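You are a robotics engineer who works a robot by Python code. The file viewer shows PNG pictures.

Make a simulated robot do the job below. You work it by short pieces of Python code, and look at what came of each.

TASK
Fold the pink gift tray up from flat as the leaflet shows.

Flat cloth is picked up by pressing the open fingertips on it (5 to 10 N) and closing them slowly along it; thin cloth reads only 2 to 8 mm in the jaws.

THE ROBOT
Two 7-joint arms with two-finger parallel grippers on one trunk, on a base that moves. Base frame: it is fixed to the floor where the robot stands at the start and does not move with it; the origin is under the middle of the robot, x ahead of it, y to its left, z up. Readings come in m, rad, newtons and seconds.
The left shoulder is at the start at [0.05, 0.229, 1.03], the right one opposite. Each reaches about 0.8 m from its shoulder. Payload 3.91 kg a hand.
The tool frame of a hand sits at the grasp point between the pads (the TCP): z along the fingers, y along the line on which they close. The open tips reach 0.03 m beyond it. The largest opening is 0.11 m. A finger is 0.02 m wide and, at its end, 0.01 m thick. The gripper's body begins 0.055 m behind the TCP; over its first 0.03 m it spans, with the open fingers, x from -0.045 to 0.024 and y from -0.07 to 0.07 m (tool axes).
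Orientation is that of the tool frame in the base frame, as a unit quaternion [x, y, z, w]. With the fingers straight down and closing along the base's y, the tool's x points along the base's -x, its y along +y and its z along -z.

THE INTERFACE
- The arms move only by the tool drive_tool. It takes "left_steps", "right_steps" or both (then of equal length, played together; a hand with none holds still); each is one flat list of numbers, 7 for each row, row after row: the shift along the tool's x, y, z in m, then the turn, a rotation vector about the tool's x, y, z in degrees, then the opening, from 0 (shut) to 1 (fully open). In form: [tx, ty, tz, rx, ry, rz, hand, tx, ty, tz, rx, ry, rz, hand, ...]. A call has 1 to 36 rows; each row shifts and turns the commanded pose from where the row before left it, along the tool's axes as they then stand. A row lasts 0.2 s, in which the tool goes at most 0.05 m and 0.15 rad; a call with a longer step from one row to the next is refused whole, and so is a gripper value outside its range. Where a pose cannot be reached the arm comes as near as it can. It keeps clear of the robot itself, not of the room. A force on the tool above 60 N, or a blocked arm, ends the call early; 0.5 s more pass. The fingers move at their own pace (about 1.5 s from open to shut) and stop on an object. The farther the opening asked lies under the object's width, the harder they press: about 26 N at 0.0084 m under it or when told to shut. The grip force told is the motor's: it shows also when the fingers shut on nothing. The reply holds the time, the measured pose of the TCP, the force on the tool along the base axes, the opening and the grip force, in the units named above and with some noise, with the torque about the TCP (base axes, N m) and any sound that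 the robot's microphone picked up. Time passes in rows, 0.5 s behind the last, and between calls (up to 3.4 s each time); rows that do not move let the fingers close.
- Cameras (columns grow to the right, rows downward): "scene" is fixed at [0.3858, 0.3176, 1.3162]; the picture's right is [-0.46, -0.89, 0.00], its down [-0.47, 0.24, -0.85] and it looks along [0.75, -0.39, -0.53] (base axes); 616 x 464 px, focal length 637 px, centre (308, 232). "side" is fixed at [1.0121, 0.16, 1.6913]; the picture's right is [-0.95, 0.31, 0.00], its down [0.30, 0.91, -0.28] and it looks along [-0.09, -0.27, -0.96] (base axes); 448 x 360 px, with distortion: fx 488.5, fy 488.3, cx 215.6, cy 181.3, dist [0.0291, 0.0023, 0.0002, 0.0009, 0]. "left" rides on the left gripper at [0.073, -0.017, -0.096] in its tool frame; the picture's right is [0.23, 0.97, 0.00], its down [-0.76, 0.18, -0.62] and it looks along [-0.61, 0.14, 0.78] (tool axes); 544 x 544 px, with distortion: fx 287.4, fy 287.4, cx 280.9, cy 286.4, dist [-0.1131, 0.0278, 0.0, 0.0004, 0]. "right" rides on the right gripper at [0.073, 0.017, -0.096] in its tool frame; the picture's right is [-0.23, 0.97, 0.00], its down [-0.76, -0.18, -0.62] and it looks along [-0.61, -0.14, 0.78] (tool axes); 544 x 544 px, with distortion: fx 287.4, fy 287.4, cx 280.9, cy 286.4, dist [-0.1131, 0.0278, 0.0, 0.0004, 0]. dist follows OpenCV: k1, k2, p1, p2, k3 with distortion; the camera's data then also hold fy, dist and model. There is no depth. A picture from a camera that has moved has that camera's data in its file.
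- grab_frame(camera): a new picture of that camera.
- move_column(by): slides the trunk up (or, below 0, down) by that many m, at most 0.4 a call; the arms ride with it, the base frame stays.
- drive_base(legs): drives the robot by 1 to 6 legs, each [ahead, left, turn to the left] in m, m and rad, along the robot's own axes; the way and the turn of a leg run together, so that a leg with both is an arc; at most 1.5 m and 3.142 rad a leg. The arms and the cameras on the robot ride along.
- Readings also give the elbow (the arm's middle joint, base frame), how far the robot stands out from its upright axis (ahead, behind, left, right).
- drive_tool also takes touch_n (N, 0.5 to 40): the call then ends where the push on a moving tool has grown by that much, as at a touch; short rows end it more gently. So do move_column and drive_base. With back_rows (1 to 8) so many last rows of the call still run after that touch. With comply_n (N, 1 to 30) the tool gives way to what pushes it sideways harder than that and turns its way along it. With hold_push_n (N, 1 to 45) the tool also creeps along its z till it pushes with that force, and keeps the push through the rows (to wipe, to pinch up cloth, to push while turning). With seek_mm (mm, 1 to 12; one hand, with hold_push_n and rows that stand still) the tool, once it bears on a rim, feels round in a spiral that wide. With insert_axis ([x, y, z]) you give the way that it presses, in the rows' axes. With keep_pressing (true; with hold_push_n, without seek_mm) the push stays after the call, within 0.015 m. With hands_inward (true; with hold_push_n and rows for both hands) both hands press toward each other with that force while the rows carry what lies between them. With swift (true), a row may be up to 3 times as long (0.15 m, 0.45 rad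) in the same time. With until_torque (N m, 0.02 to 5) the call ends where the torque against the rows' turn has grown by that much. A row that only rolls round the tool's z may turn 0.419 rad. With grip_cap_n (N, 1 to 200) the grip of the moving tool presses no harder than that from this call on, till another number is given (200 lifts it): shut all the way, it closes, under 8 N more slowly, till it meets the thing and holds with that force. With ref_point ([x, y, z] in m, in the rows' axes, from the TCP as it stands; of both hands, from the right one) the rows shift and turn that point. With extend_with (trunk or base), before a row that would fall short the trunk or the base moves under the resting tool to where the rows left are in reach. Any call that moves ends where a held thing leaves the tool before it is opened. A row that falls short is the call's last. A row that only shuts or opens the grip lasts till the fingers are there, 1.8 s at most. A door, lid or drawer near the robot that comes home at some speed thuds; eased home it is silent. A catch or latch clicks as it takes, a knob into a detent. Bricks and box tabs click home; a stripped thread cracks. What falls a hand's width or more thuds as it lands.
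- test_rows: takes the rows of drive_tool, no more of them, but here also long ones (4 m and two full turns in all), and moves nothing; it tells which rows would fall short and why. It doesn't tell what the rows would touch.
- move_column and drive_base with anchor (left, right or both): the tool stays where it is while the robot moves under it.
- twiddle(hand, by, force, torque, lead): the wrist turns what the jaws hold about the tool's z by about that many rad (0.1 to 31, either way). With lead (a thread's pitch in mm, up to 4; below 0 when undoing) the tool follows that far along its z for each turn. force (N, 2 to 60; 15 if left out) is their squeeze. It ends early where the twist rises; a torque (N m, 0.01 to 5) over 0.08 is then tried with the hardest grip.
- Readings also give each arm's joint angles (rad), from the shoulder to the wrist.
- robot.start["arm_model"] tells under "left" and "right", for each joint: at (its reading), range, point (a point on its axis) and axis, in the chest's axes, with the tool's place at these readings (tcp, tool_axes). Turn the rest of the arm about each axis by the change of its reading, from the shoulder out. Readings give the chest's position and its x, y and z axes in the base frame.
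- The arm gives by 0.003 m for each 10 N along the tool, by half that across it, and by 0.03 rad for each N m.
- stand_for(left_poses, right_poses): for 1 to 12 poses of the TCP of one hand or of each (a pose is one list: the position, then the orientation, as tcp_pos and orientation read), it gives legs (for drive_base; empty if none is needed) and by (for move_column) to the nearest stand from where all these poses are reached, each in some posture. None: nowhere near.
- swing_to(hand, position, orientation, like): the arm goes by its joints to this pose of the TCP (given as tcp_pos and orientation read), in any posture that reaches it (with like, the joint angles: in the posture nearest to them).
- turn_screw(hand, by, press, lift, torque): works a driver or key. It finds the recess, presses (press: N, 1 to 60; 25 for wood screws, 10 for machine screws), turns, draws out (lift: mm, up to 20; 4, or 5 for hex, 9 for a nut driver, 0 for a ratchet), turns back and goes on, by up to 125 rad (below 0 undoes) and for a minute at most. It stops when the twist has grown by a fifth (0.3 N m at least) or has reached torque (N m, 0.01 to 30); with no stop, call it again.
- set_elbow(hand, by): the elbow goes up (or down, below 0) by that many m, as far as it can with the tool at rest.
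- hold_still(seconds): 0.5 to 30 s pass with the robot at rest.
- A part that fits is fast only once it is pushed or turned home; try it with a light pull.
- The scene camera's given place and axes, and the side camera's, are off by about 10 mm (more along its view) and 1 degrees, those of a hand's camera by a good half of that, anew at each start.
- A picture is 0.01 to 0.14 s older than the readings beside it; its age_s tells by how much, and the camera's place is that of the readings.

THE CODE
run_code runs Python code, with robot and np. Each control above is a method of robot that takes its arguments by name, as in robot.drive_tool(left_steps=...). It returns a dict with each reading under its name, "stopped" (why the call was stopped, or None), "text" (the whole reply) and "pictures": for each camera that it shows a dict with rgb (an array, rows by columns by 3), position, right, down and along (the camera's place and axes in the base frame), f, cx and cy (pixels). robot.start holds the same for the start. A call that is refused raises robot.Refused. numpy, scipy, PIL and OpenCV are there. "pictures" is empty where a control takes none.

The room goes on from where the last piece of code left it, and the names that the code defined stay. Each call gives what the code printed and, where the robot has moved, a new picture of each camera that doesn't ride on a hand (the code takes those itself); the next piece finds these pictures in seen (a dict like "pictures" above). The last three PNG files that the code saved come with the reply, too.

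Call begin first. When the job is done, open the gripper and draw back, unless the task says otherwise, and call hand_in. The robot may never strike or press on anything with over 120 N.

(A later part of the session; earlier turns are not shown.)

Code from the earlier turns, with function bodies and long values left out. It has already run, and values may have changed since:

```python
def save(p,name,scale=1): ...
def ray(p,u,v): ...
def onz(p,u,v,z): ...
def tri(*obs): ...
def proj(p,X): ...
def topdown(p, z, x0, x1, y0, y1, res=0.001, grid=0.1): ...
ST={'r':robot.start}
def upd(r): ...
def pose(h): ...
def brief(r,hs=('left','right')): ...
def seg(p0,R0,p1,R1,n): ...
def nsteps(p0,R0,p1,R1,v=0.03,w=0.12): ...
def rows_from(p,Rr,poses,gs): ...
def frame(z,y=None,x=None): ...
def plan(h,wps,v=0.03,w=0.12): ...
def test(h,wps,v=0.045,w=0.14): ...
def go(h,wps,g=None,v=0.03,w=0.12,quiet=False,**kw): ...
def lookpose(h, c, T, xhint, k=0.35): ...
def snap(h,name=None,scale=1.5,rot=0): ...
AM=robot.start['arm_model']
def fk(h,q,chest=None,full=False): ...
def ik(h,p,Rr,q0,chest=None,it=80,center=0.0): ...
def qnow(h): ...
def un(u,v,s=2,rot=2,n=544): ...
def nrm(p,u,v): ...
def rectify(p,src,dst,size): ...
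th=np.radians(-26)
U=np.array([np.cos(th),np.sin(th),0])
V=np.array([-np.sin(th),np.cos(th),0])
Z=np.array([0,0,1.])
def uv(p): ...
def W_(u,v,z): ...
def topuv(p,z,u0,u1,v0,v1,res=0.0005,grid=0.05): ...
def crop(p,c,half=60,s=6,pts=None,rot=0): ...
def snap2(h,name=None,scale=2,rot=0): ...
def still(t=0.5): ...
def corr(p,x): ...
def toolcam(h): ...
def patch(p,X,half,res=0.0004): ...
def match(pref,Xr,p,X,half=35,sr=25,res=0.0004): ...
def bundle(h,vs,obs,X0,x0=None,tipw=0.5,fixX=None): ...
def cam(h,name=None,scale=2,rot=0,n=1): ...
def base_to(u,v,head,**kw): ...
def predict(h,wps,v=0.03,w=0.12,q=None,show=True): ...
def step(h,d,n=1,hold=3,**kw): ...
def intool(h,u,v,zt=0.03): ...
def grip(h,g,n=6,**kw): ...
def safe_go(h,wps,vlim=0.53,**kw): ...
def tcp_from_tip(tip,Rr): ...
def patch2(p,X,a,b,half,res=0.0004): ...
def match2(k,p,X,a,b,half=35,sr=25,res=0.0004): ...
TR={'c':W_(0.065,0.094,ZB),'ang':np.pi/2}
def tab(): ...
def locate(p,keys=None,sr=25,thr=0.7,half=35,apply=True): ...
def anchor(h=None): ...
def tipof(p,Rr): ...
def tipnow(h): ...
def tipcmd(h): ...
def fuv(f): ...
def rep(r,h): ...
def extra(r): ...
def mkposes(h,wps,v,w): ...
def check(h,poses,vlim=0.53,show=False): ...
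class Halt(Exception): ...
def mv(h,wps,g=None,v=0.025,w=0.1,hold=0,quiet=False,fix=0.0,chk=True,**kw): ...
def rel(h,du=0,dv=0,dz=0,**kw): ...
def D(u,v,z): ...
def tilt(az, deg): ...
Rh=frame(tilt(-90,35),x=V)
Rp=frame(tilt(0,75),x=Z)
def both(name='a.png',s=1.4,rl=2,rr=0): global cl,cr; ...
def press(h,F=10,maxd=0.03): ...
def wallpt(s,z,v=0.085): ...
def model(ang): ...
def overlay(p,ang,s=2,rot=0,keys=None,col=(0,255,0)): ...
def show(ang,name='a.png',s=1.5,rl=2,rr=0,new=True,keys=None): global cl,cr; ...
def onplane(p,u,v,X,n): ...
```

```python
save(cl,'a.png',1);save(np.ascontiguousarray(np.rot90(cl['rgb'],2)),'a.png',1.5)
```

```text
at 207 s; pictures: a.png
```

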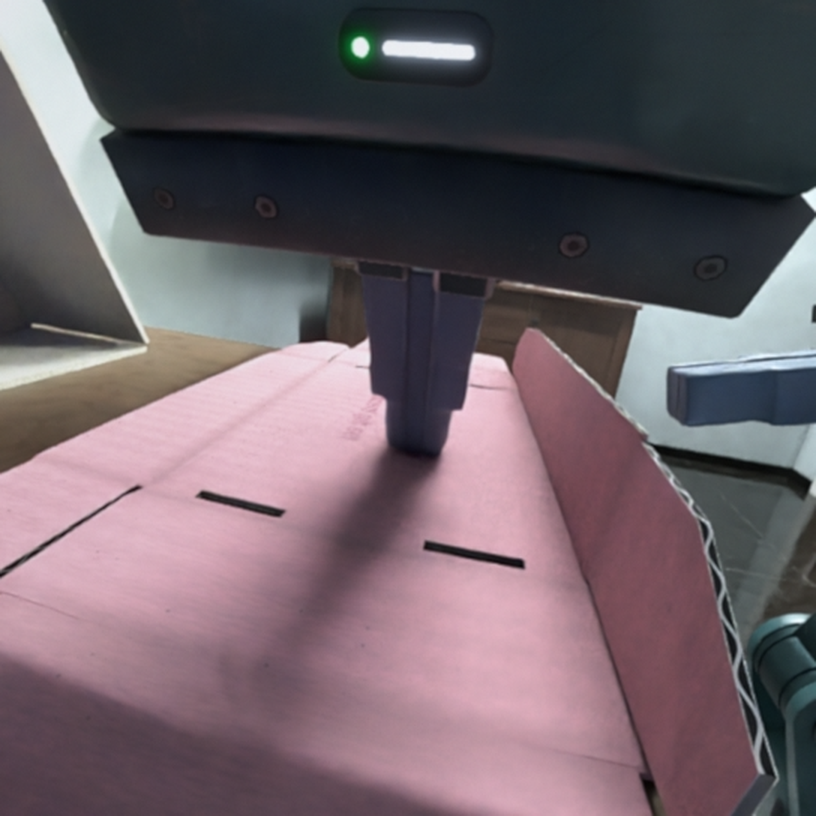

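```python
K=onz(cl,*un(588,581,1.5),0.781);d=uv(onplane(cl,*un(641,437,1.5),K,V))-uv(K);print(np.degrees(np.arctan2(d[2],-d[0])))
rel('left',dz=0.03,v=0.008)
Rv=frame(tilt(-100,25),x=V)
mv('left',[((0.06,0.23,0.93),Rv)],fix=0.5)
def yawR(deg,t=0,az=0): return frame(tilt(az,t),x=D(np.cos(np.radians(deg)),np.sin(np.radians(deg)),0))
for s0 in (90,-90):
    wps=[((-0.05,0.06,0.88),yawR(0,35)),((0.0,0.08,0.86),yawR(0)),((0.009,0.09,0.84),yawR(s0)),((0.009,0.09,0.79),None),((0.0,0.07,0.82),None),((0.0,0.07,0.82),yawR(0)),((0.0,0.07,0.82),yawR(-s0)),((0.123,0.094,0.79),None)]
    check('right',mkposes('right',wps,0.03,0.12),show=True)
still();cl=cam('left');locate(cl,['s1','s2','s3','s4','txt','cNR','cFR','eNR','eFR','kNR','nfR','ffR']);show({'wP':90})
```

```text
88.08553354554668
L tip [0.0573 0.1113 0.8118] cmd [0.0578 0.1117 0.8125] F(uvz) [ 0.1 -0.3  0. ] T [-0.02 -0.01 -0.03] w 0.0000 gf 18.2
L tip [0.0601 0.2285 0.9303] cmd [0.0601 0.2293 0.9302] F(uvz) [-0.5  0.1 -0.2] T [0.01 0.02 0.01] w 0.0000 gf 18.5
right pred err 0.2579 elbow vmax -0.091 zmin 1.035 q [ 1.1  -0.4  -1.57  0.2   1.28 -1.1  -0.91] margins [1.26 0.   0.03 0.17 1.11 0.38 0.  ]
right pred err 0.3768 elbow vmax -0.135 zmin 1.035 q [ 1.68 -0.2  -2.57  0.93  1.75 -0.56 -3.  ] margins [1.22 0.15 0.   0.72 1.04 0.38 0.  ]
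tray at [0.0678 0.0894] ang 91.45 n 8 res mm {'s3': 0.3, 's4': 0.5, 'txt': 0.3, 'cNR': 1.3, 'cFR': 1.1, 'eNR': 2.2, 'eFR': 2.0, 'kNR': 3.1}
at 211 s; pictures: scene, side, a.png
```

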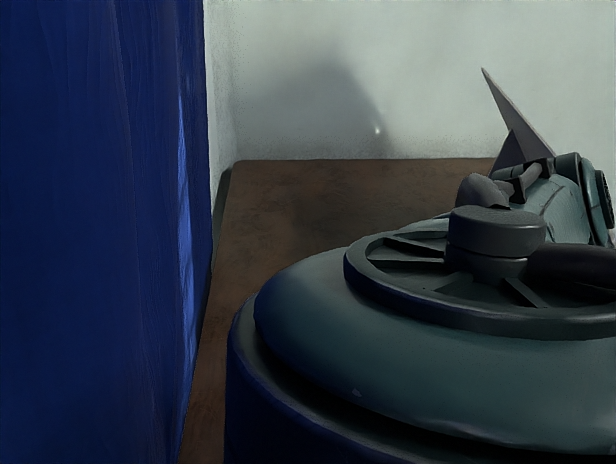

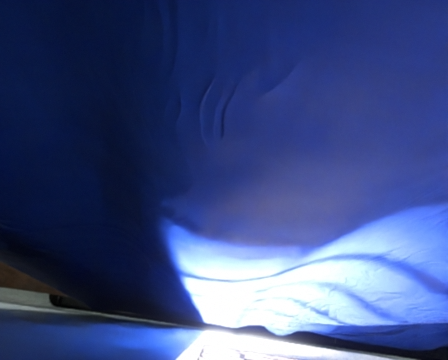

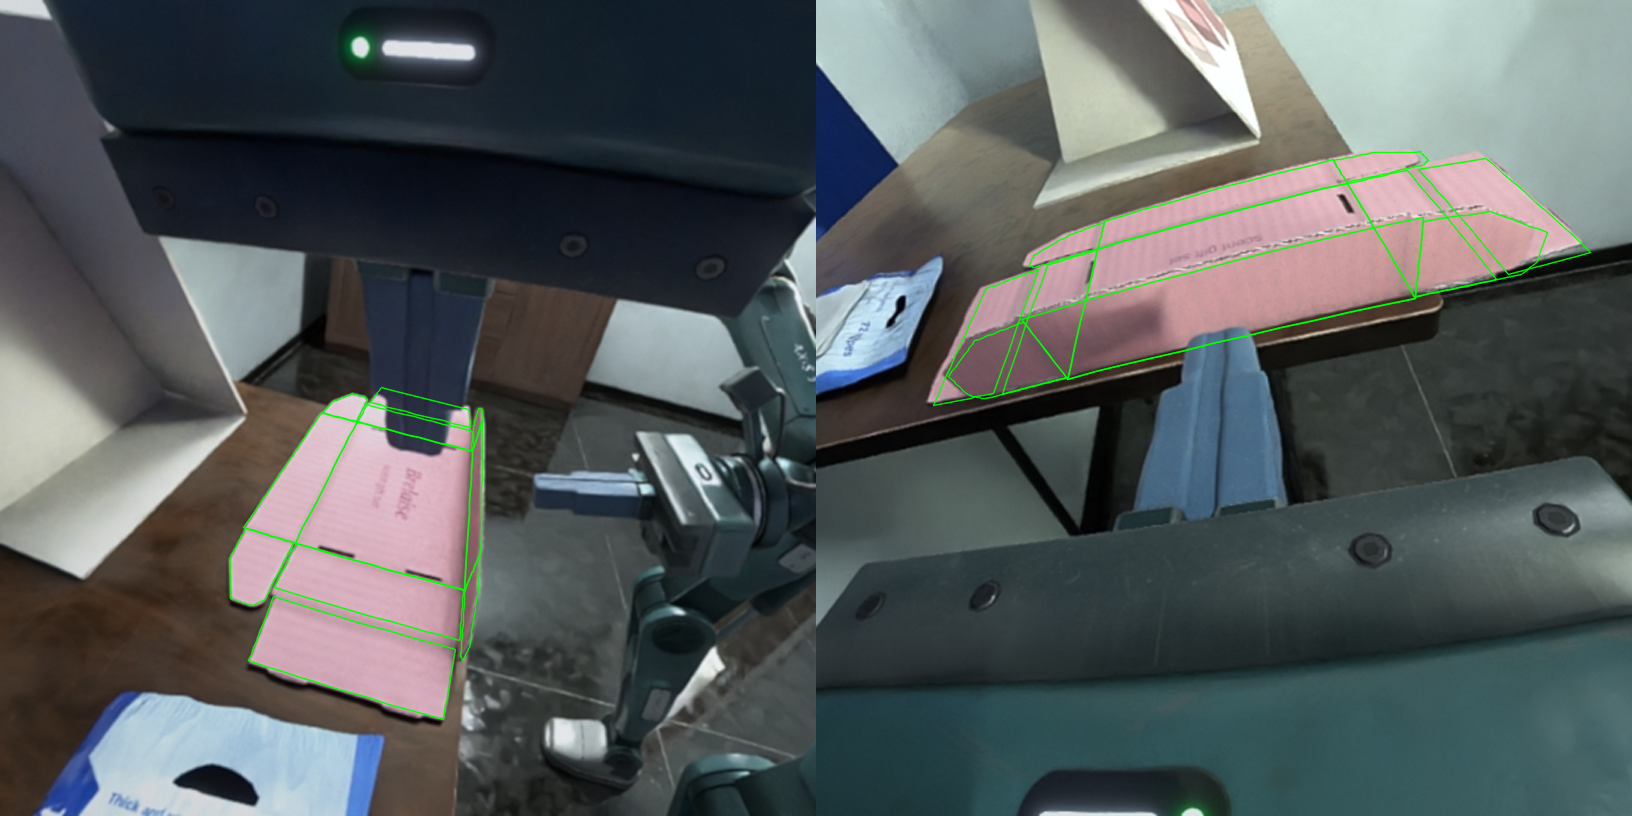

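```python
ZB=0.781
def lookwp(h,cc,T,xh,k=0.25):
    pp,RR=lookpose(h,W_(*cc),W_(*T),xh,k);return (uv(tipof(pp,RR)),RR)
wp=lookwp('right',(-0.06,-0.24,0.98),(0.05,0.09,0.79),Z+0.3*U)
mv('right',[((-0.08,0.0,0.86),None),wp],g=1.0,fix=0.5)
r=upd(robot.move_column(by=-0.06,anchor='both'));extra(r)
r=base_to(-0.39,-0.02,th,anchor='both');extra(r);anchor();brief(r)
locate(cl,['s3','s4','txt','cFR','eFR'])
c,a,b=tab()
def T_(aa,bb,zz=0):
    c,a,b=tab();return uv(c+aa*a+bb*b)*np.array([1,1,0])+np.array([0,0,ZB+zz])
RA=frame(-Z,x=a)
mv('left',[(T_(0,0.0588,0.075),RA)],g=0.3,fix=0.5,hold=2)
show({'wP':88})
```

```text
right pred err 0.0000 elbow vmax -0.187 zmin 1.028 q [ 1.31  0.76 -2.57  1.67 -1.75 -1.    0.04] margins [1.65 0.32 0.   0.6  1.12 0.17 1.91]
R tip [-0.0297 -0.1202  0.9004] cmd [-0.0295 -0.121   0.8996] F(uvz) [0.5 0.  0.2] T [ 0.01 -0.   -0.02] w 0.1100 gf 0.0
base [-0.3941 -0.0198  0.    ] -0.454 None
t=218.5 stopped=None
 left p=[0.5655, -0.0303, 0.9575] z=[-0.25 -0.34 -0.91] y=[ 0.89 -0.44 -0.08] F=[-0.1, -0.5, -0.8] T=[0.02, 0.02, 0.03] w=0.0000 gf=18.8 q=[ 1.45  1.06 -1.67  1.67  1.92 -1.22 -1.06] el=[0.4549, 0.2808, 1.1872]
 right p=[0.2999, -0.3322, 0.9042] z=[ 0.84  0.54 -0.12] y=[ 0.5  -0.83 -0.25] F=[-0.8, -0.3, -0.3] T=[-0.01, 0.01, 0.0] w=0.1100 gf=0.1 q=[ 1.11  1.1  -2.17  2.04 -1.88 -0.65 -0.13] el=[-0.0083, -0.5893, 1.1347]
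tray at [0.0675 0.0896] ang 91.38 n 5 res mm {'s3': 0.3, 's4': 0.2, 'txt': 0.3, 'cFR': 0.6, 'eFR': 1.9}
L tip [0.0114 0.0865 0.8538] cmd [0.01   0.0873 0.8549] F(uvz) [-0.1 -0.6 -0.3] T [ 0.02 -0.04 -0.02] w 0.0331 gf 0.1
at 221 s; pictures: scene, side, a.png
```

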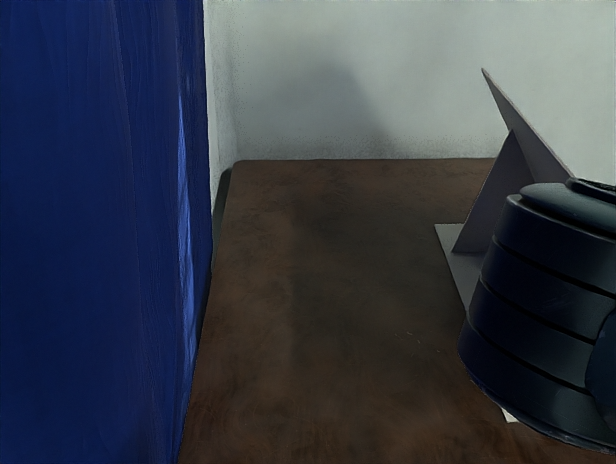

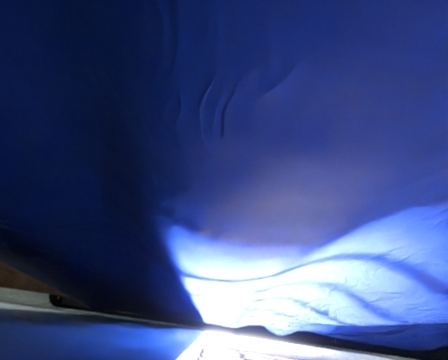

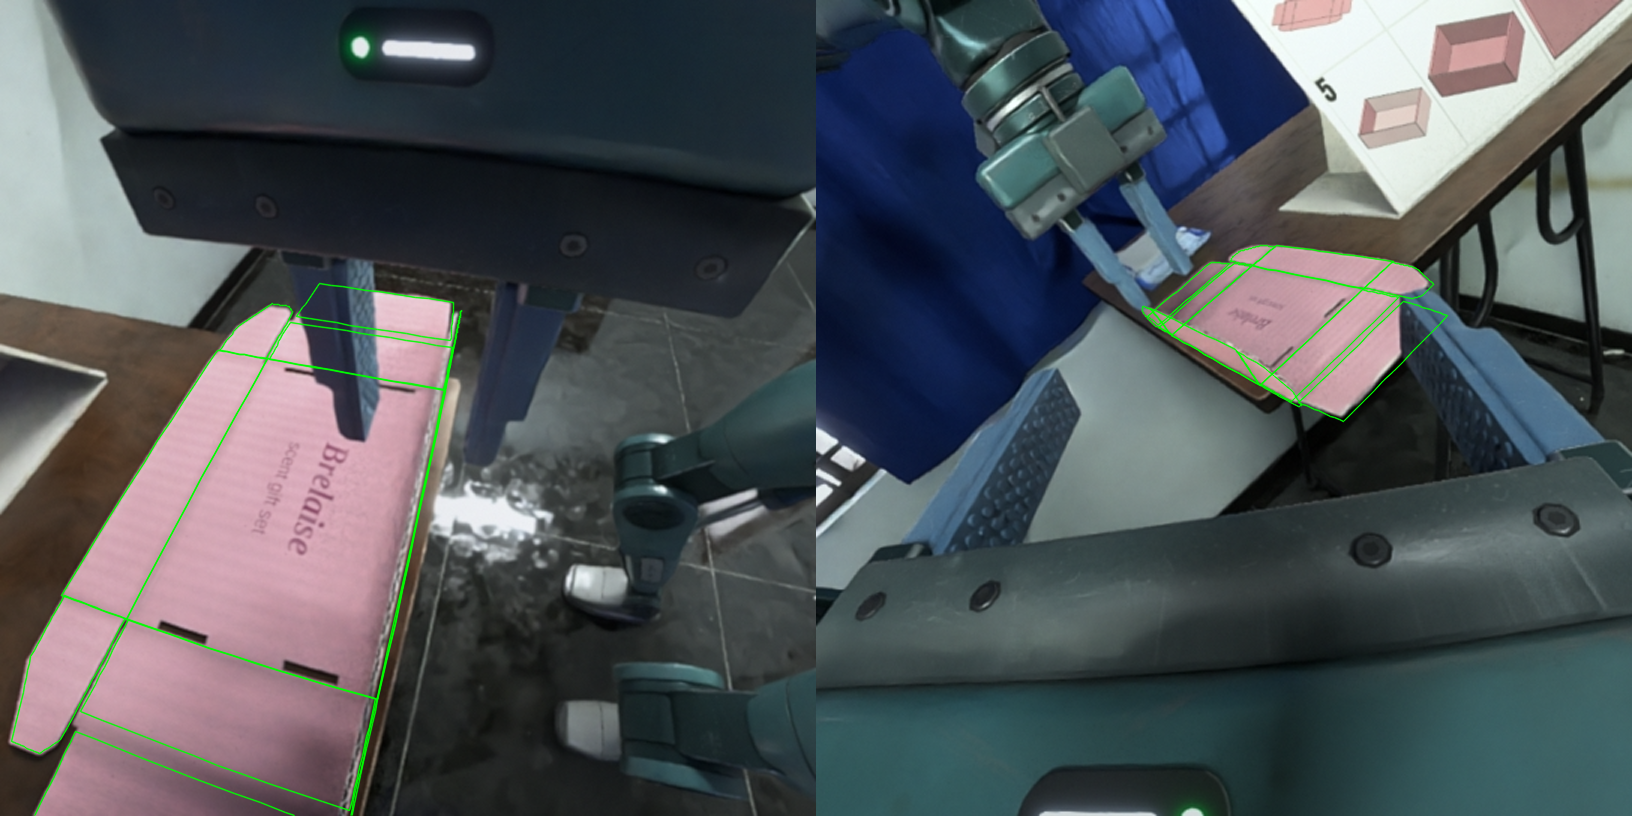

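```python
rel('right',dv=-0.04,dz=0.01,quiet=True)
mv('left',[(T_(0,0.0592,0.012),None)],v=0.01,hold=1)
r=grip('left',0.0,n=5,grip_cap_n=15)
RB=frame(-Z,x=-V)
wps=[((0.0,0.065,0.83),None),(None,yawR(180)),(None,RB),((0.125,0.086,0.81),None)]
check('left',mkposes('left',wps,0.03,0.12),show=True)
rel('left',dz=0.03,v=0.006)
both('a.png')
mv('left',wps,v=0.015,w=0.08,fix=0.5)
both('b.png')
```

```text
L tip [0.0078 0.0879 0.7939] cmd [0.0083 0.0882 0.793 ] F(uvz) [ 0.1  0.5 -0.4] T [ 0.05 -0.03  0.01] w 0.0331 gf 0.1
grip 0.0017 15.6 [0.05, 0.11, -0.09] None
left pred err 0.0000 elbow vmax 0.349 zmin 1.088 q [ 1.16  0.37 -1.5   1.26  1.23 -1.38  2.48] margins [1.59 0.77 0.67 0.69 1.57 0.54 0.12]
L tip [0.0056 0.0879 0.826 ] cmd [0.0083 0.0882 0.823 ] F(uvz) [-0.4  0.7  0.1] T [-0.02  0.02 -0.02] w 0.0017 gf 15.9
L tip [0.1258 0.0873 0.813 ] cmd [0.1254 0.0866 0.8115] F(uvz) [-0.7 -0.4  0.5] T [-0.04  0.02 -0.03] w 0.0017 gf 15.8
at 238 s; pictures: scene, side, a.png, b.png
```

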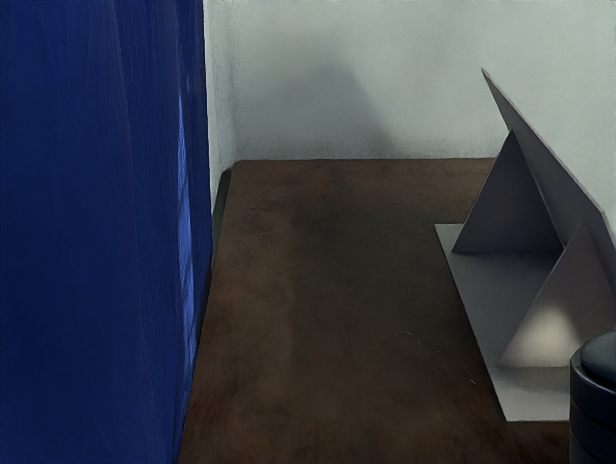

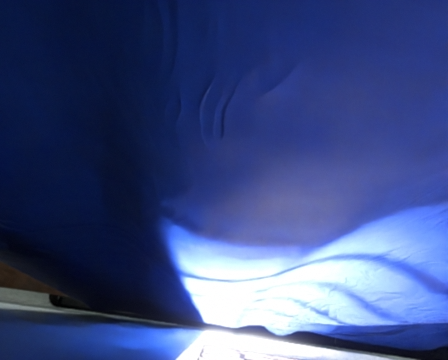

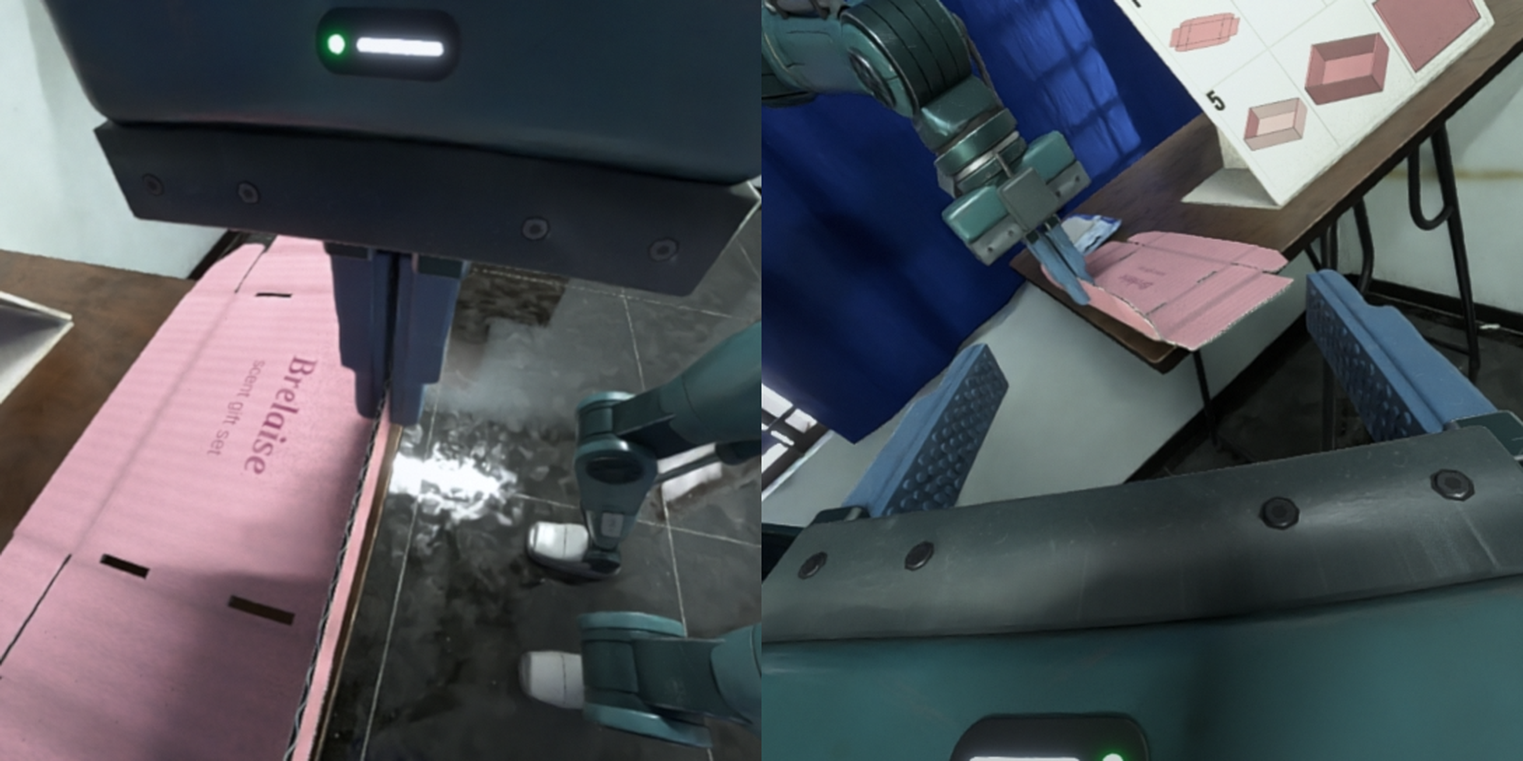

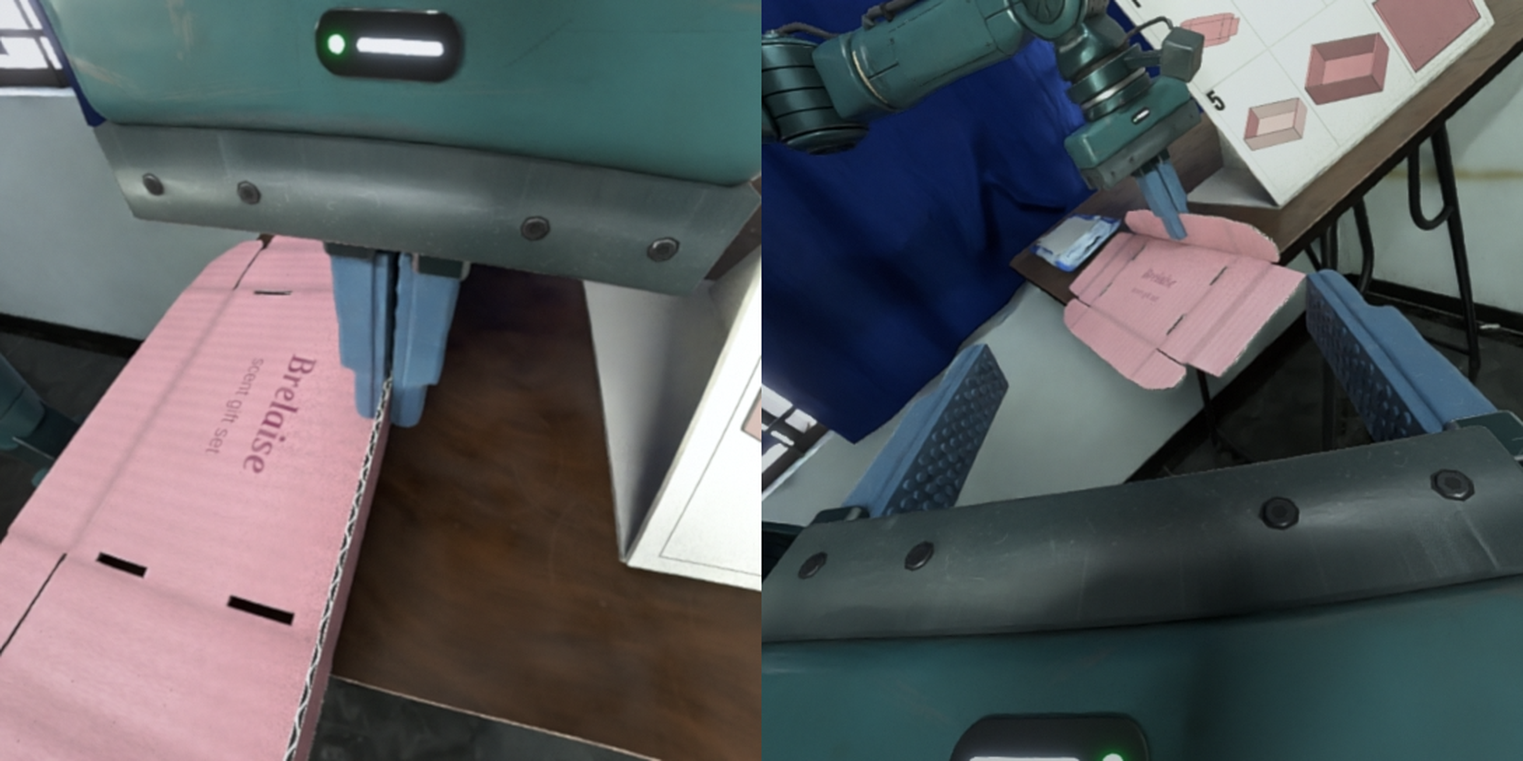

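```python
mv('left',[((0.125,0.086,0.7935),None)],v=0.004,hold=2)
r=grip('left',0.25,n=4,grip_cap_n=200)
rel('left',dz=0.05,v=0.01)
mv('left',[((0.07,0.12,0.88),yawR(180)),((0.06,0.20,0.90),Rv)],g=0.0,fix=0.5,w=0.13)
TR['c']=W_(0.066,0.086,ZB);TR['ang']=-np.pi/2
still();cl=cam('left');locate(cl,['s1','s2','s3','s4','txt','cNR','cFR','eNR','eFR','kNR']);show({'wP':88})
```

```text
L tip [0.1246 0.0857 0.793 ] cmd [0.125  0.086  0.7935] F(uvz) [0.1 0.  0.5] T [ 0.09  0.03 -0.01] w 0.0017 gf 15.8
grip 0.0274 0.2 [0.01, 0.19, 0.12] None
L tip [0.1241 0.0859 0.8452] cmd [0.125  0.086  0.8435] F(uvz) [-0.   0.1  0.8] T [ 0.   -0.01 -0.01] w 0.0274 gf 0.1
L tip [0.0558 0.1998 0.9004] cmd [0.0579 0.1999 0.9002] F(uvz) [-1.   0.4 -0.3] T [ 0.   -0.01  0.01] w 0.0002 gf 18.0
tray at [0.0689 0.0853] ang -90.38 n 8 res mm {'s1': 1.6, 's2': 0.6, 'txt': 2.0, 'cNR': 0.4, 'cFR': 3.9, 'eNR': 1.8, 'eFR': 1.7, 'kNR': 1.4}
at 248 s; pictures: scene, side, a.png
```

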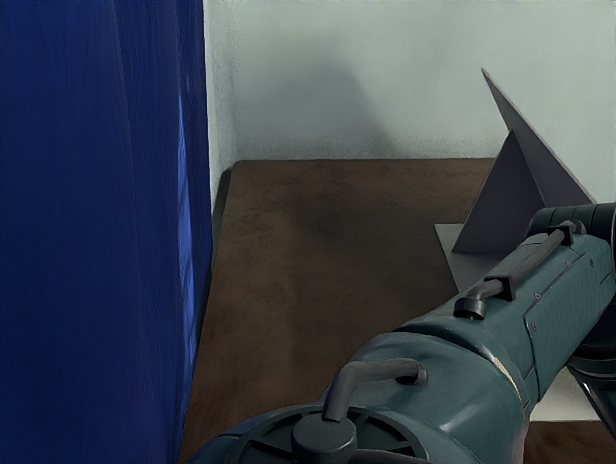

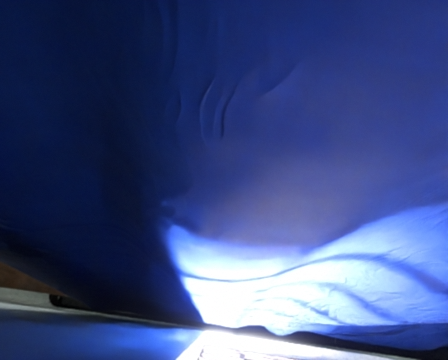

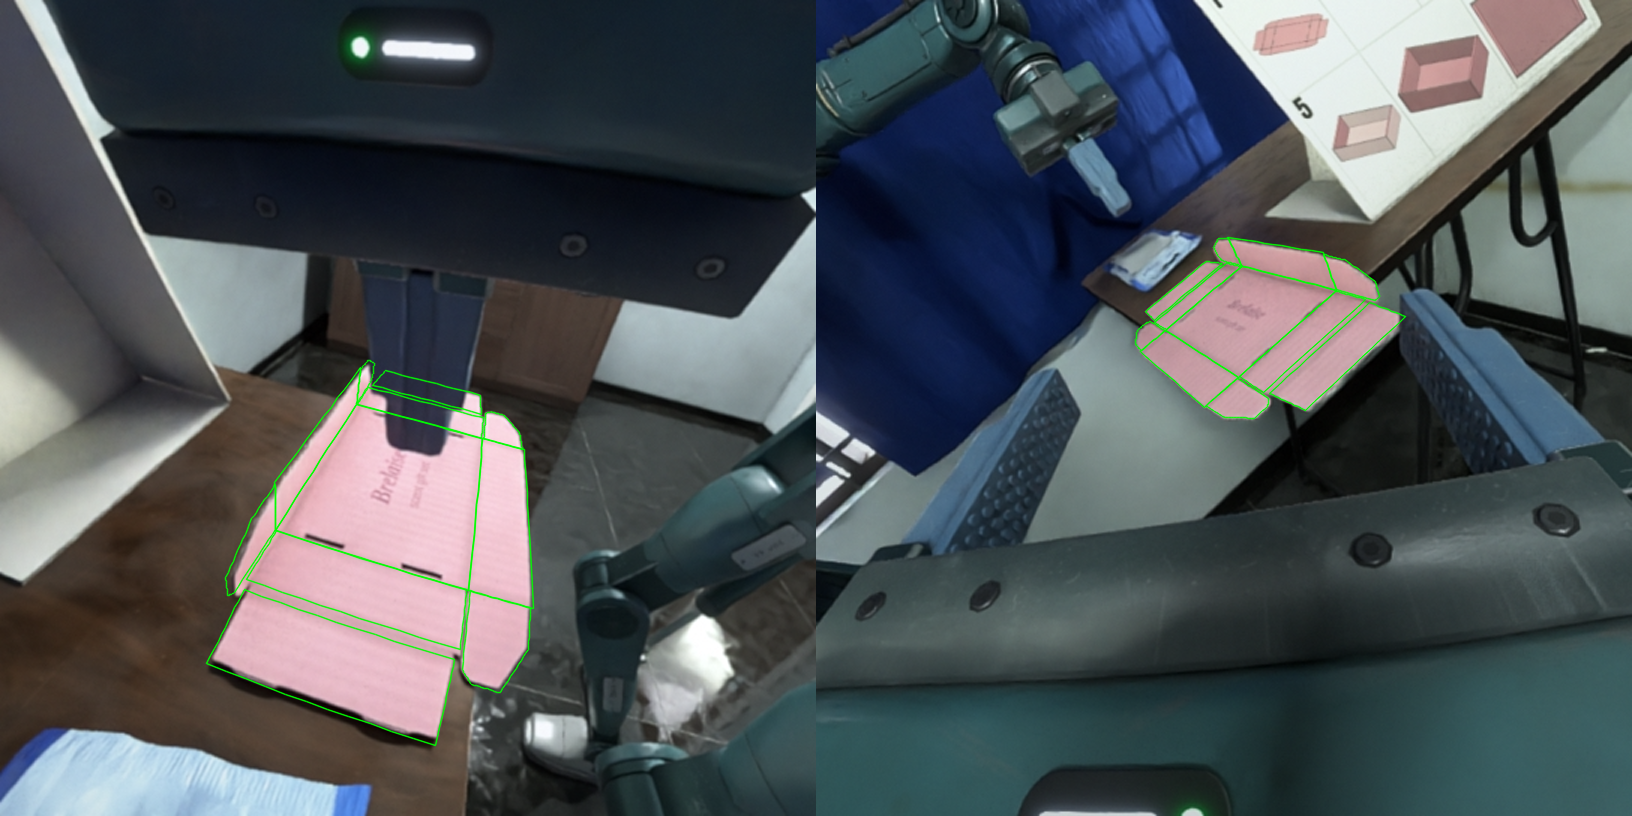

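```python
r=base_to(-0.45,-0.01,th,anchor='both');extra(r);anchor()
mv('left',[((0.060,0.13,0.84),Rh),((0.060,0.088,0.80),Rh)],fix=0.5,hold=2)
press('left',15)
mv('right',[((-0.09,-0.05,0.86),None),((-0.08,0.05,0.82),Rp),((-0.06,0.088,0.76),Rp)],g=0.0,fix=0.5,hold=2)
brief(ST['r'],('right',))
cl=cam('left');locate(cl,['s1','s2','cNR','cNL'],thr=0.6,apply=False)
show({'wP':88})
```

```text
base [-0.4523 -0.0104  0.    ] -0.454 None
L tip [0.0581 0.0889 0.7998] cmd [0.0591 0.0884 0.7999] F(uvz) [ 0.5 -0.3 -0.3] T [0.04 0.04 0.04] w 0.0002 gf 17.8
  !! stopped in row 12 (left hand): the force on the tool changed by as much as was asked; the commanded pose now lies on the row's line, as far along as the tool got
L tip [0.0609 0.089  0.7879] cmd [0.0588 0.09   0.7789] F(uvz) [-1.6  2.4 13.2] T [-0.03  0.02 -0.01] w 0.0002 gf 18.0
R tip [-0.058   0.0884  0.7611] cmd [-0.059   0.0882  0.7606] F(uvz) [ 0.   0.3 -0.3] T [-0.    0.01  0.  ] w 0.0001 gf 18.3
t=268.7 stopped=None
 right p=[0.3655, -0.1024, 0.7687] z=[ 0.87 -0.42 -0.25] y=[-0.44 -0.9  -0.  ] F=[0.2, -0.4, -0.1] T=[0.0, 0.01, 0.0] w=0.0001 gf=18.3 q=[ 0.37 -0.09 -1.65  1.17 -0.94 -1.44 -1.27] el=[0.0625, -0.2635, 0.9257]
 | right joints allow a turn about the tool's z of: [0.0, -2.094]
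tray at [0.0675 0.0799] ang -91.42 n 4 res mm {'s1': 1.6, 's2': 0.4, 'cNR': 0.7, 'cNL': 1.7}
at 269 s; pictures: scene, side, a.png
```

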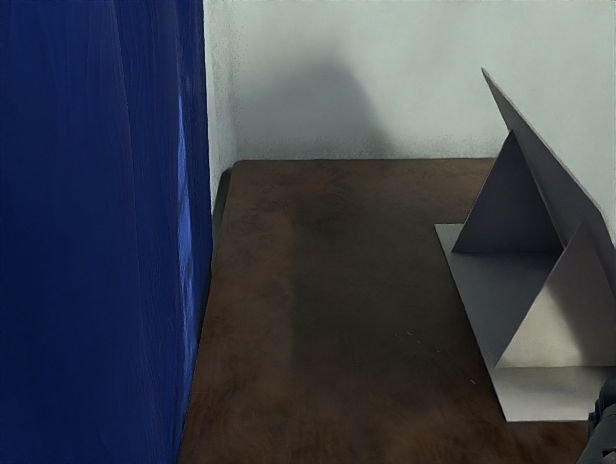

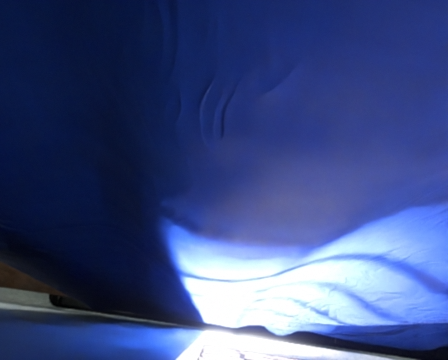

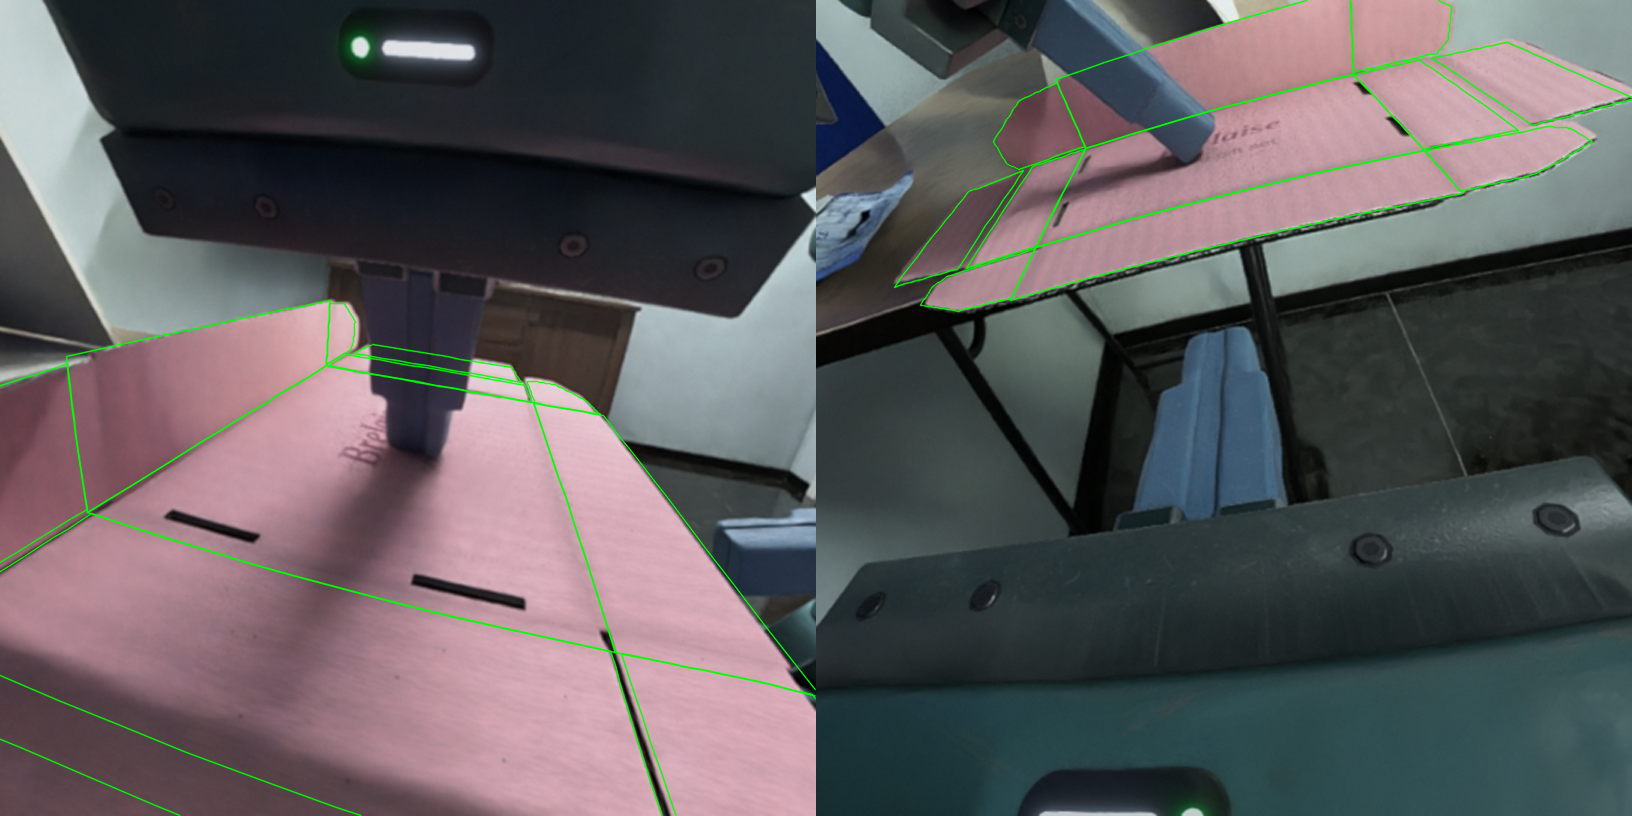

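```python
vv=0.088
mv('right',[((-0.013,vv,0.761),None)],v=0.008,quiet=True)
for pts_ in ([(-0.013,0.772),(-0.013,0.78),(-0.010,0.79)],[(-0.004,0.797),(0.003,0.801),(0.0135,0.807)],[(0.0195,0.809),(0.031,0.809)]):
    r=mv('right',[((u_,vv,z_),None) for u_,z_ in pts_],v=0.003,hold=3);rep(r,'left')
both('a.png')
r=mv('right',[((-0.035,vv,0.809),None)],v=0.006,hold=4)
show({'wP':88,'wM':88},'b.png')
```

```text
R tip [-0.0106  0.0879  0.7885] cmd [-0.01   0.088  0.79 ] F(uvz) [-2.7  0.3 -3.2] T [0.01 0.07 0.03] w 0.0001 gf 17.9
L tip [0.0619 0.0879 0.7878] cmd [0.0588 0.09   0.7789] F(uvz) [-0.6  1.6 12.1] T [-0.04  0.05  0.04] w 0.0002 gf 18.2
R tip [0.0143 0.089  0.8066] cmd [0.0135 0.088  0.807 ] F(uvz) [-2.2 -0.1 -0.4] T [-0.01 -0.    0.  ] w 0.0001 gf 18.3
L tip [0.0619 0.0879 0.7878] cmd [0.0588 0.09   0.7789] F(uvz) [-0.   1.4 12. ] T [-0.04 -0.06  0.02] w 0.0002 gf 18.3
R tip [0.0306 0.0893 0.809 ] cmd [0.031 0.088 0.809] F(uvz) [-4.9 -0.1  0.3] T [ 0.01  0.05 -0.03] w 0.0001 gf 17.7
L tip [0.0625 0.0884 0.7876] cmd [0.0588 0.09   0.7789] F(uvz) [ 1.1  0.7 12.2] T [-0.1  -0.03  0.04] w 0.0002 gf 18.1
R tip [-0.035   0.0861  0.8083] cmd [-0.035  0.088  0.809] F(uvz) [0. 0. 0.] T [0.   0.   0.01] w 0.0001 gf 18.4
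at 282 s; pictures: scene, side, a.png, b.png
```

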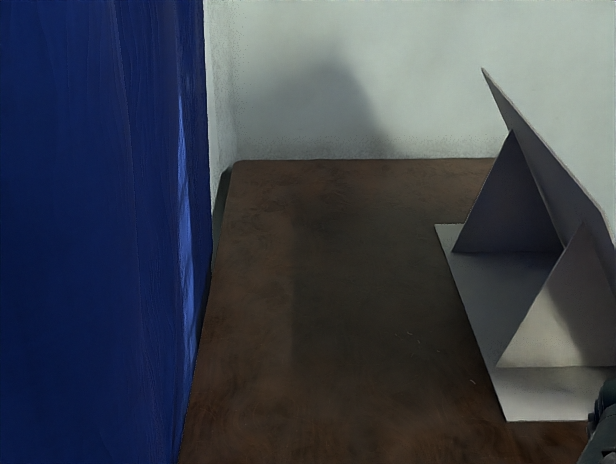

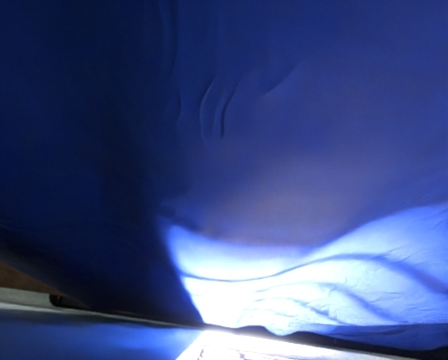

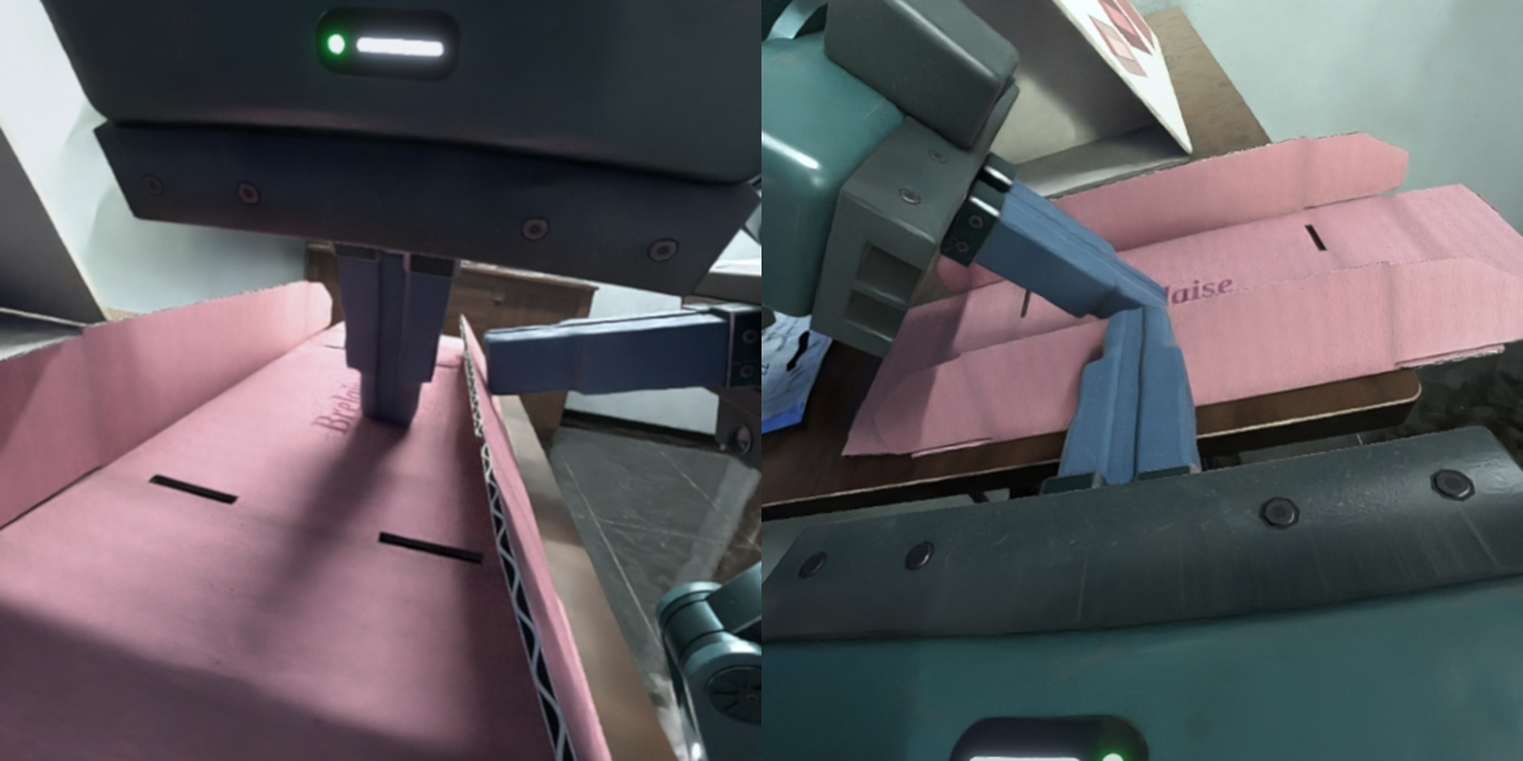

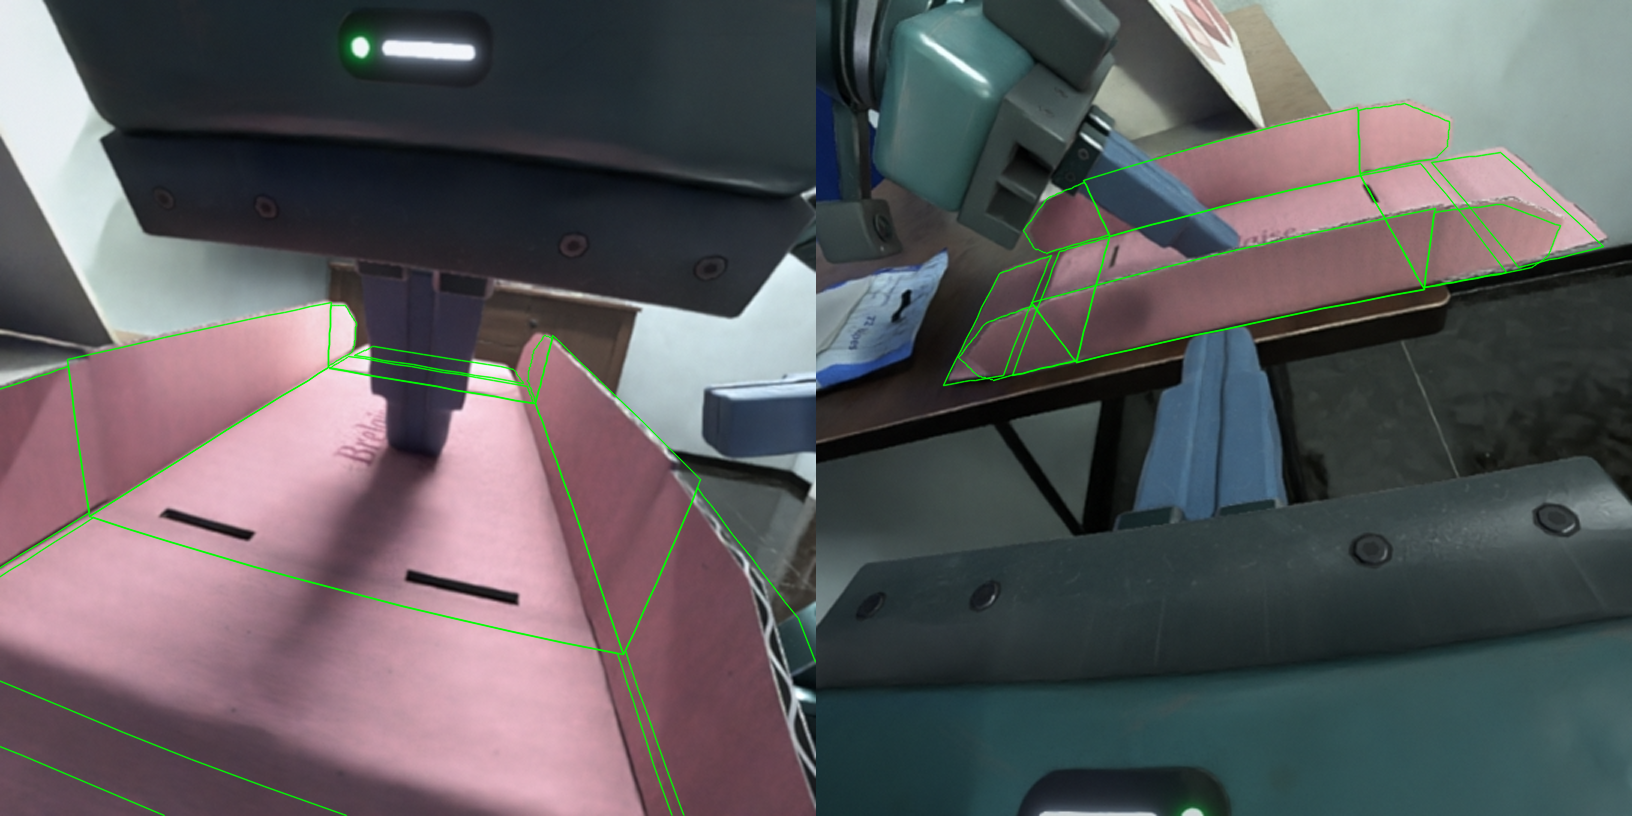

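```python
K=onz(cl,*un(596,627,1.5),0.781);d=uv(onplane(cl,*un(670,463,1.5),K,V))-uv(K);print(np.degrees(np.arctan2(d[2],-d[0])))
rel('left',dz=0.02,v=0.005,fix=1.0,hold=1)
mv('right',[((-0.06,0.04,0.87),yawR(0,45)),((-0.02,-0.08,0.88),yawR(0,20))],fix=0.5)
r=base_to(-0.38,-0.03,th,anchor='both');extra(r);anchor();brief(r)
Re=frame(tilt(90,15),x=-V)
def postures(h,tip,Rr,n=40):
    rg=np.array(AM[h]['range']);rs=np.random.RandomState(0);out=[]
    for i in range(n):
        q,e1,e2=ik(h,tcp_from_tip(W_(*tip),Rr),Rr,rs.uniform(rg[:,0]*0.8,rg[:,1]*0.8),center=0.15,it=120)
        if e1<0.001 and e2<0.01 and not any(np.abs(q-o).max()<0.4 for o in out): out.append(q)
    for q in out: print(q.round(2),'margin %.2f'%np.minimum(q-rg[:,0],rg[:,1]-q).min(),uv(fk(h,q,full=True)[2][3]))
    return out
postures('right',(0.07,-0.03,0.80),Re)
check('right',mkposes('right',[((0.0,-0.06,0.86),Re),((0.14,-0.03,0.79),None),((0.0,-0.03,0.79),None)],0.03,0.12),show=True)
```

```text
85.93663400706696
L tip [0.0598 0.0888 0.8   ] cmd [0.0598 0.0888 0.8   ] F(uvz) [ 0.1 -0.3 -0.3] T [-0.04 -0.02  0.02] w 0.0002 gf 18.0
R tip [-0.0193 -0.0793  0.8792] cmd [-0.0196 -0.0796  0.8796] F(uvz) [-0.5 -0.7  0.4] T [0.03 0.   0.01] w 0.0001 gf 18.8
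base [-0.3729 -0.0277  0.    ] -0.456 None
t=287.9 stopped=None
 left p=[0.506, -0.1509, 0.8233] z=[-0.25 -0.51 -0.82] y=[ 0.9  -0.44  0.  ] F=[0.4, -0.2, -0.6] T=[-0.02, 0.03, -0.03] w=0.0002 gf=17.7 q=[ 0.98  0.82 -1.5   1.61  1.67 -0.83 -1.  ] el=[0.4635, 0.2111, 1.0863]
 right p=[0.3437, -0.2784, 0.907] z=[ 0.31 -0.15 -0.94] y=[-0.44 -0.9  -0.  ] F=[0.0, -0.1, -0.1] T=[0.02, 0.01, 0.01] w=0.0001 gf=17.8 q=[ 0.44  0.29 -0.97  2.18  0.26 -1.98 -2.06] el=[0.092, -0.4311, 0.9428]
[ 0.96  0.35 -1.38  1.48 -2.01  1.26  2.64] margin 0.36 [-0.0811 -0.3446  1.0473]
[ 0.86  0.32 -1.23  1.48  1.04 -1.35 -0.55] margin 0.66 [-0.0963 -0.3371  1.0233]
right pred err 0.0000 elbow vmax -0.222 zmin 0.917 q [ 0.25  0.03 -0.59  1.73  0.39 -1.76 -0.88] margins [1.4  0.32 1.64 0.37 2.37 0.   1.01]
at 288 s; pictures: scene, side
```

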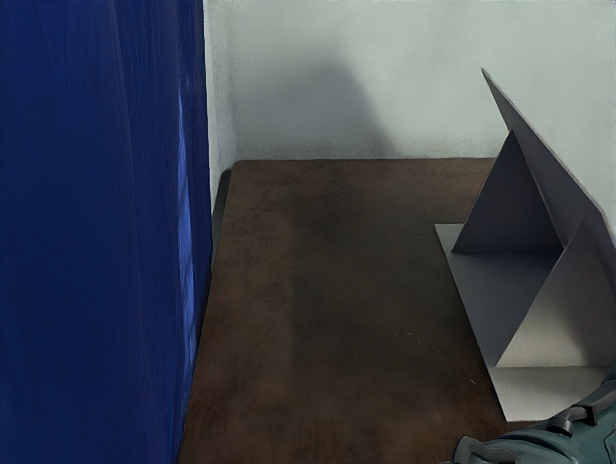

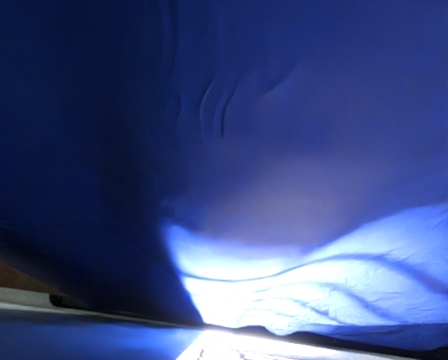

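```python
r=upd(robot.set_elbow(hand='right',by=0.10));extra(r);anchor('right')
mv('left',[((0.068,0.11,0.80),Rh)],fix=0.5,hold=1)
mv('right',[((0.0,-0.06,0.88),Re),((0.068,-0.05,0.85),Re)],fix=0.5,hold=2)
brief(ST['r'],('right',))
press('left',9)
cr=cam('right');locate(cr,['s3','s4','txt','ffL','ffR','s1','s2'])
ANG={'wP':88,'wM':86}
show(ANG,rr=2)
```

```text
L tip [0.0673 0.1094 0.8018] cmd [0.0676 0.1097 0.8009] F(uvz) [-0.1 -0.8 -1.1] T [0.01 0.   0.  ] w 0.0002 gf 18.2
R tip [ 0.0686 -0.0491  0.8496] cmd [ 0.0683 -0.0496  0.8498] F(uvz) [ 0.2  0.1 -0.2] T [ 0.    0.   -0.02] w 0.0001 gf 18.4
t=295.0 stopped=None
 right p=[0.4417, -0.3012, 0.8786] z=[ 0.11  0.23 -0.97] y=[-0.9   0.44 -0.  ] F=[-0.2, -0.8, 0.6] T=[0.0, 0.0, -0.02] w=0.0001 gf=18.4 q=[ 0.74  0.31 -0.94  1.62  0.93 -1.61 -0.6 ] el=[0.1552, -0.4746, 0.999]
 | right joints allow a turn about the tool's z of: [3.142, -2.618]
  !! stopped in row 11 (left hand): the force on the tool changed by as much as was asked; the commanded pose now lies on the row's line, as far along as the tool got
L tip [0.0695 0.1093 0.7872] cmd [0.0694 0.1096 0.7832] F(uvz) [-1.7  3.   8.9] T [-0.01  0.06 -0.01] w 0.0002 gf 18.2
tray at [0.0684 0.0833] ang -89.49 n 3 res mm {'s4': 0.4, 'ffL': 1.4, 's2': 0.4}
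at 304 s; pictures: scene, side, a.png
```

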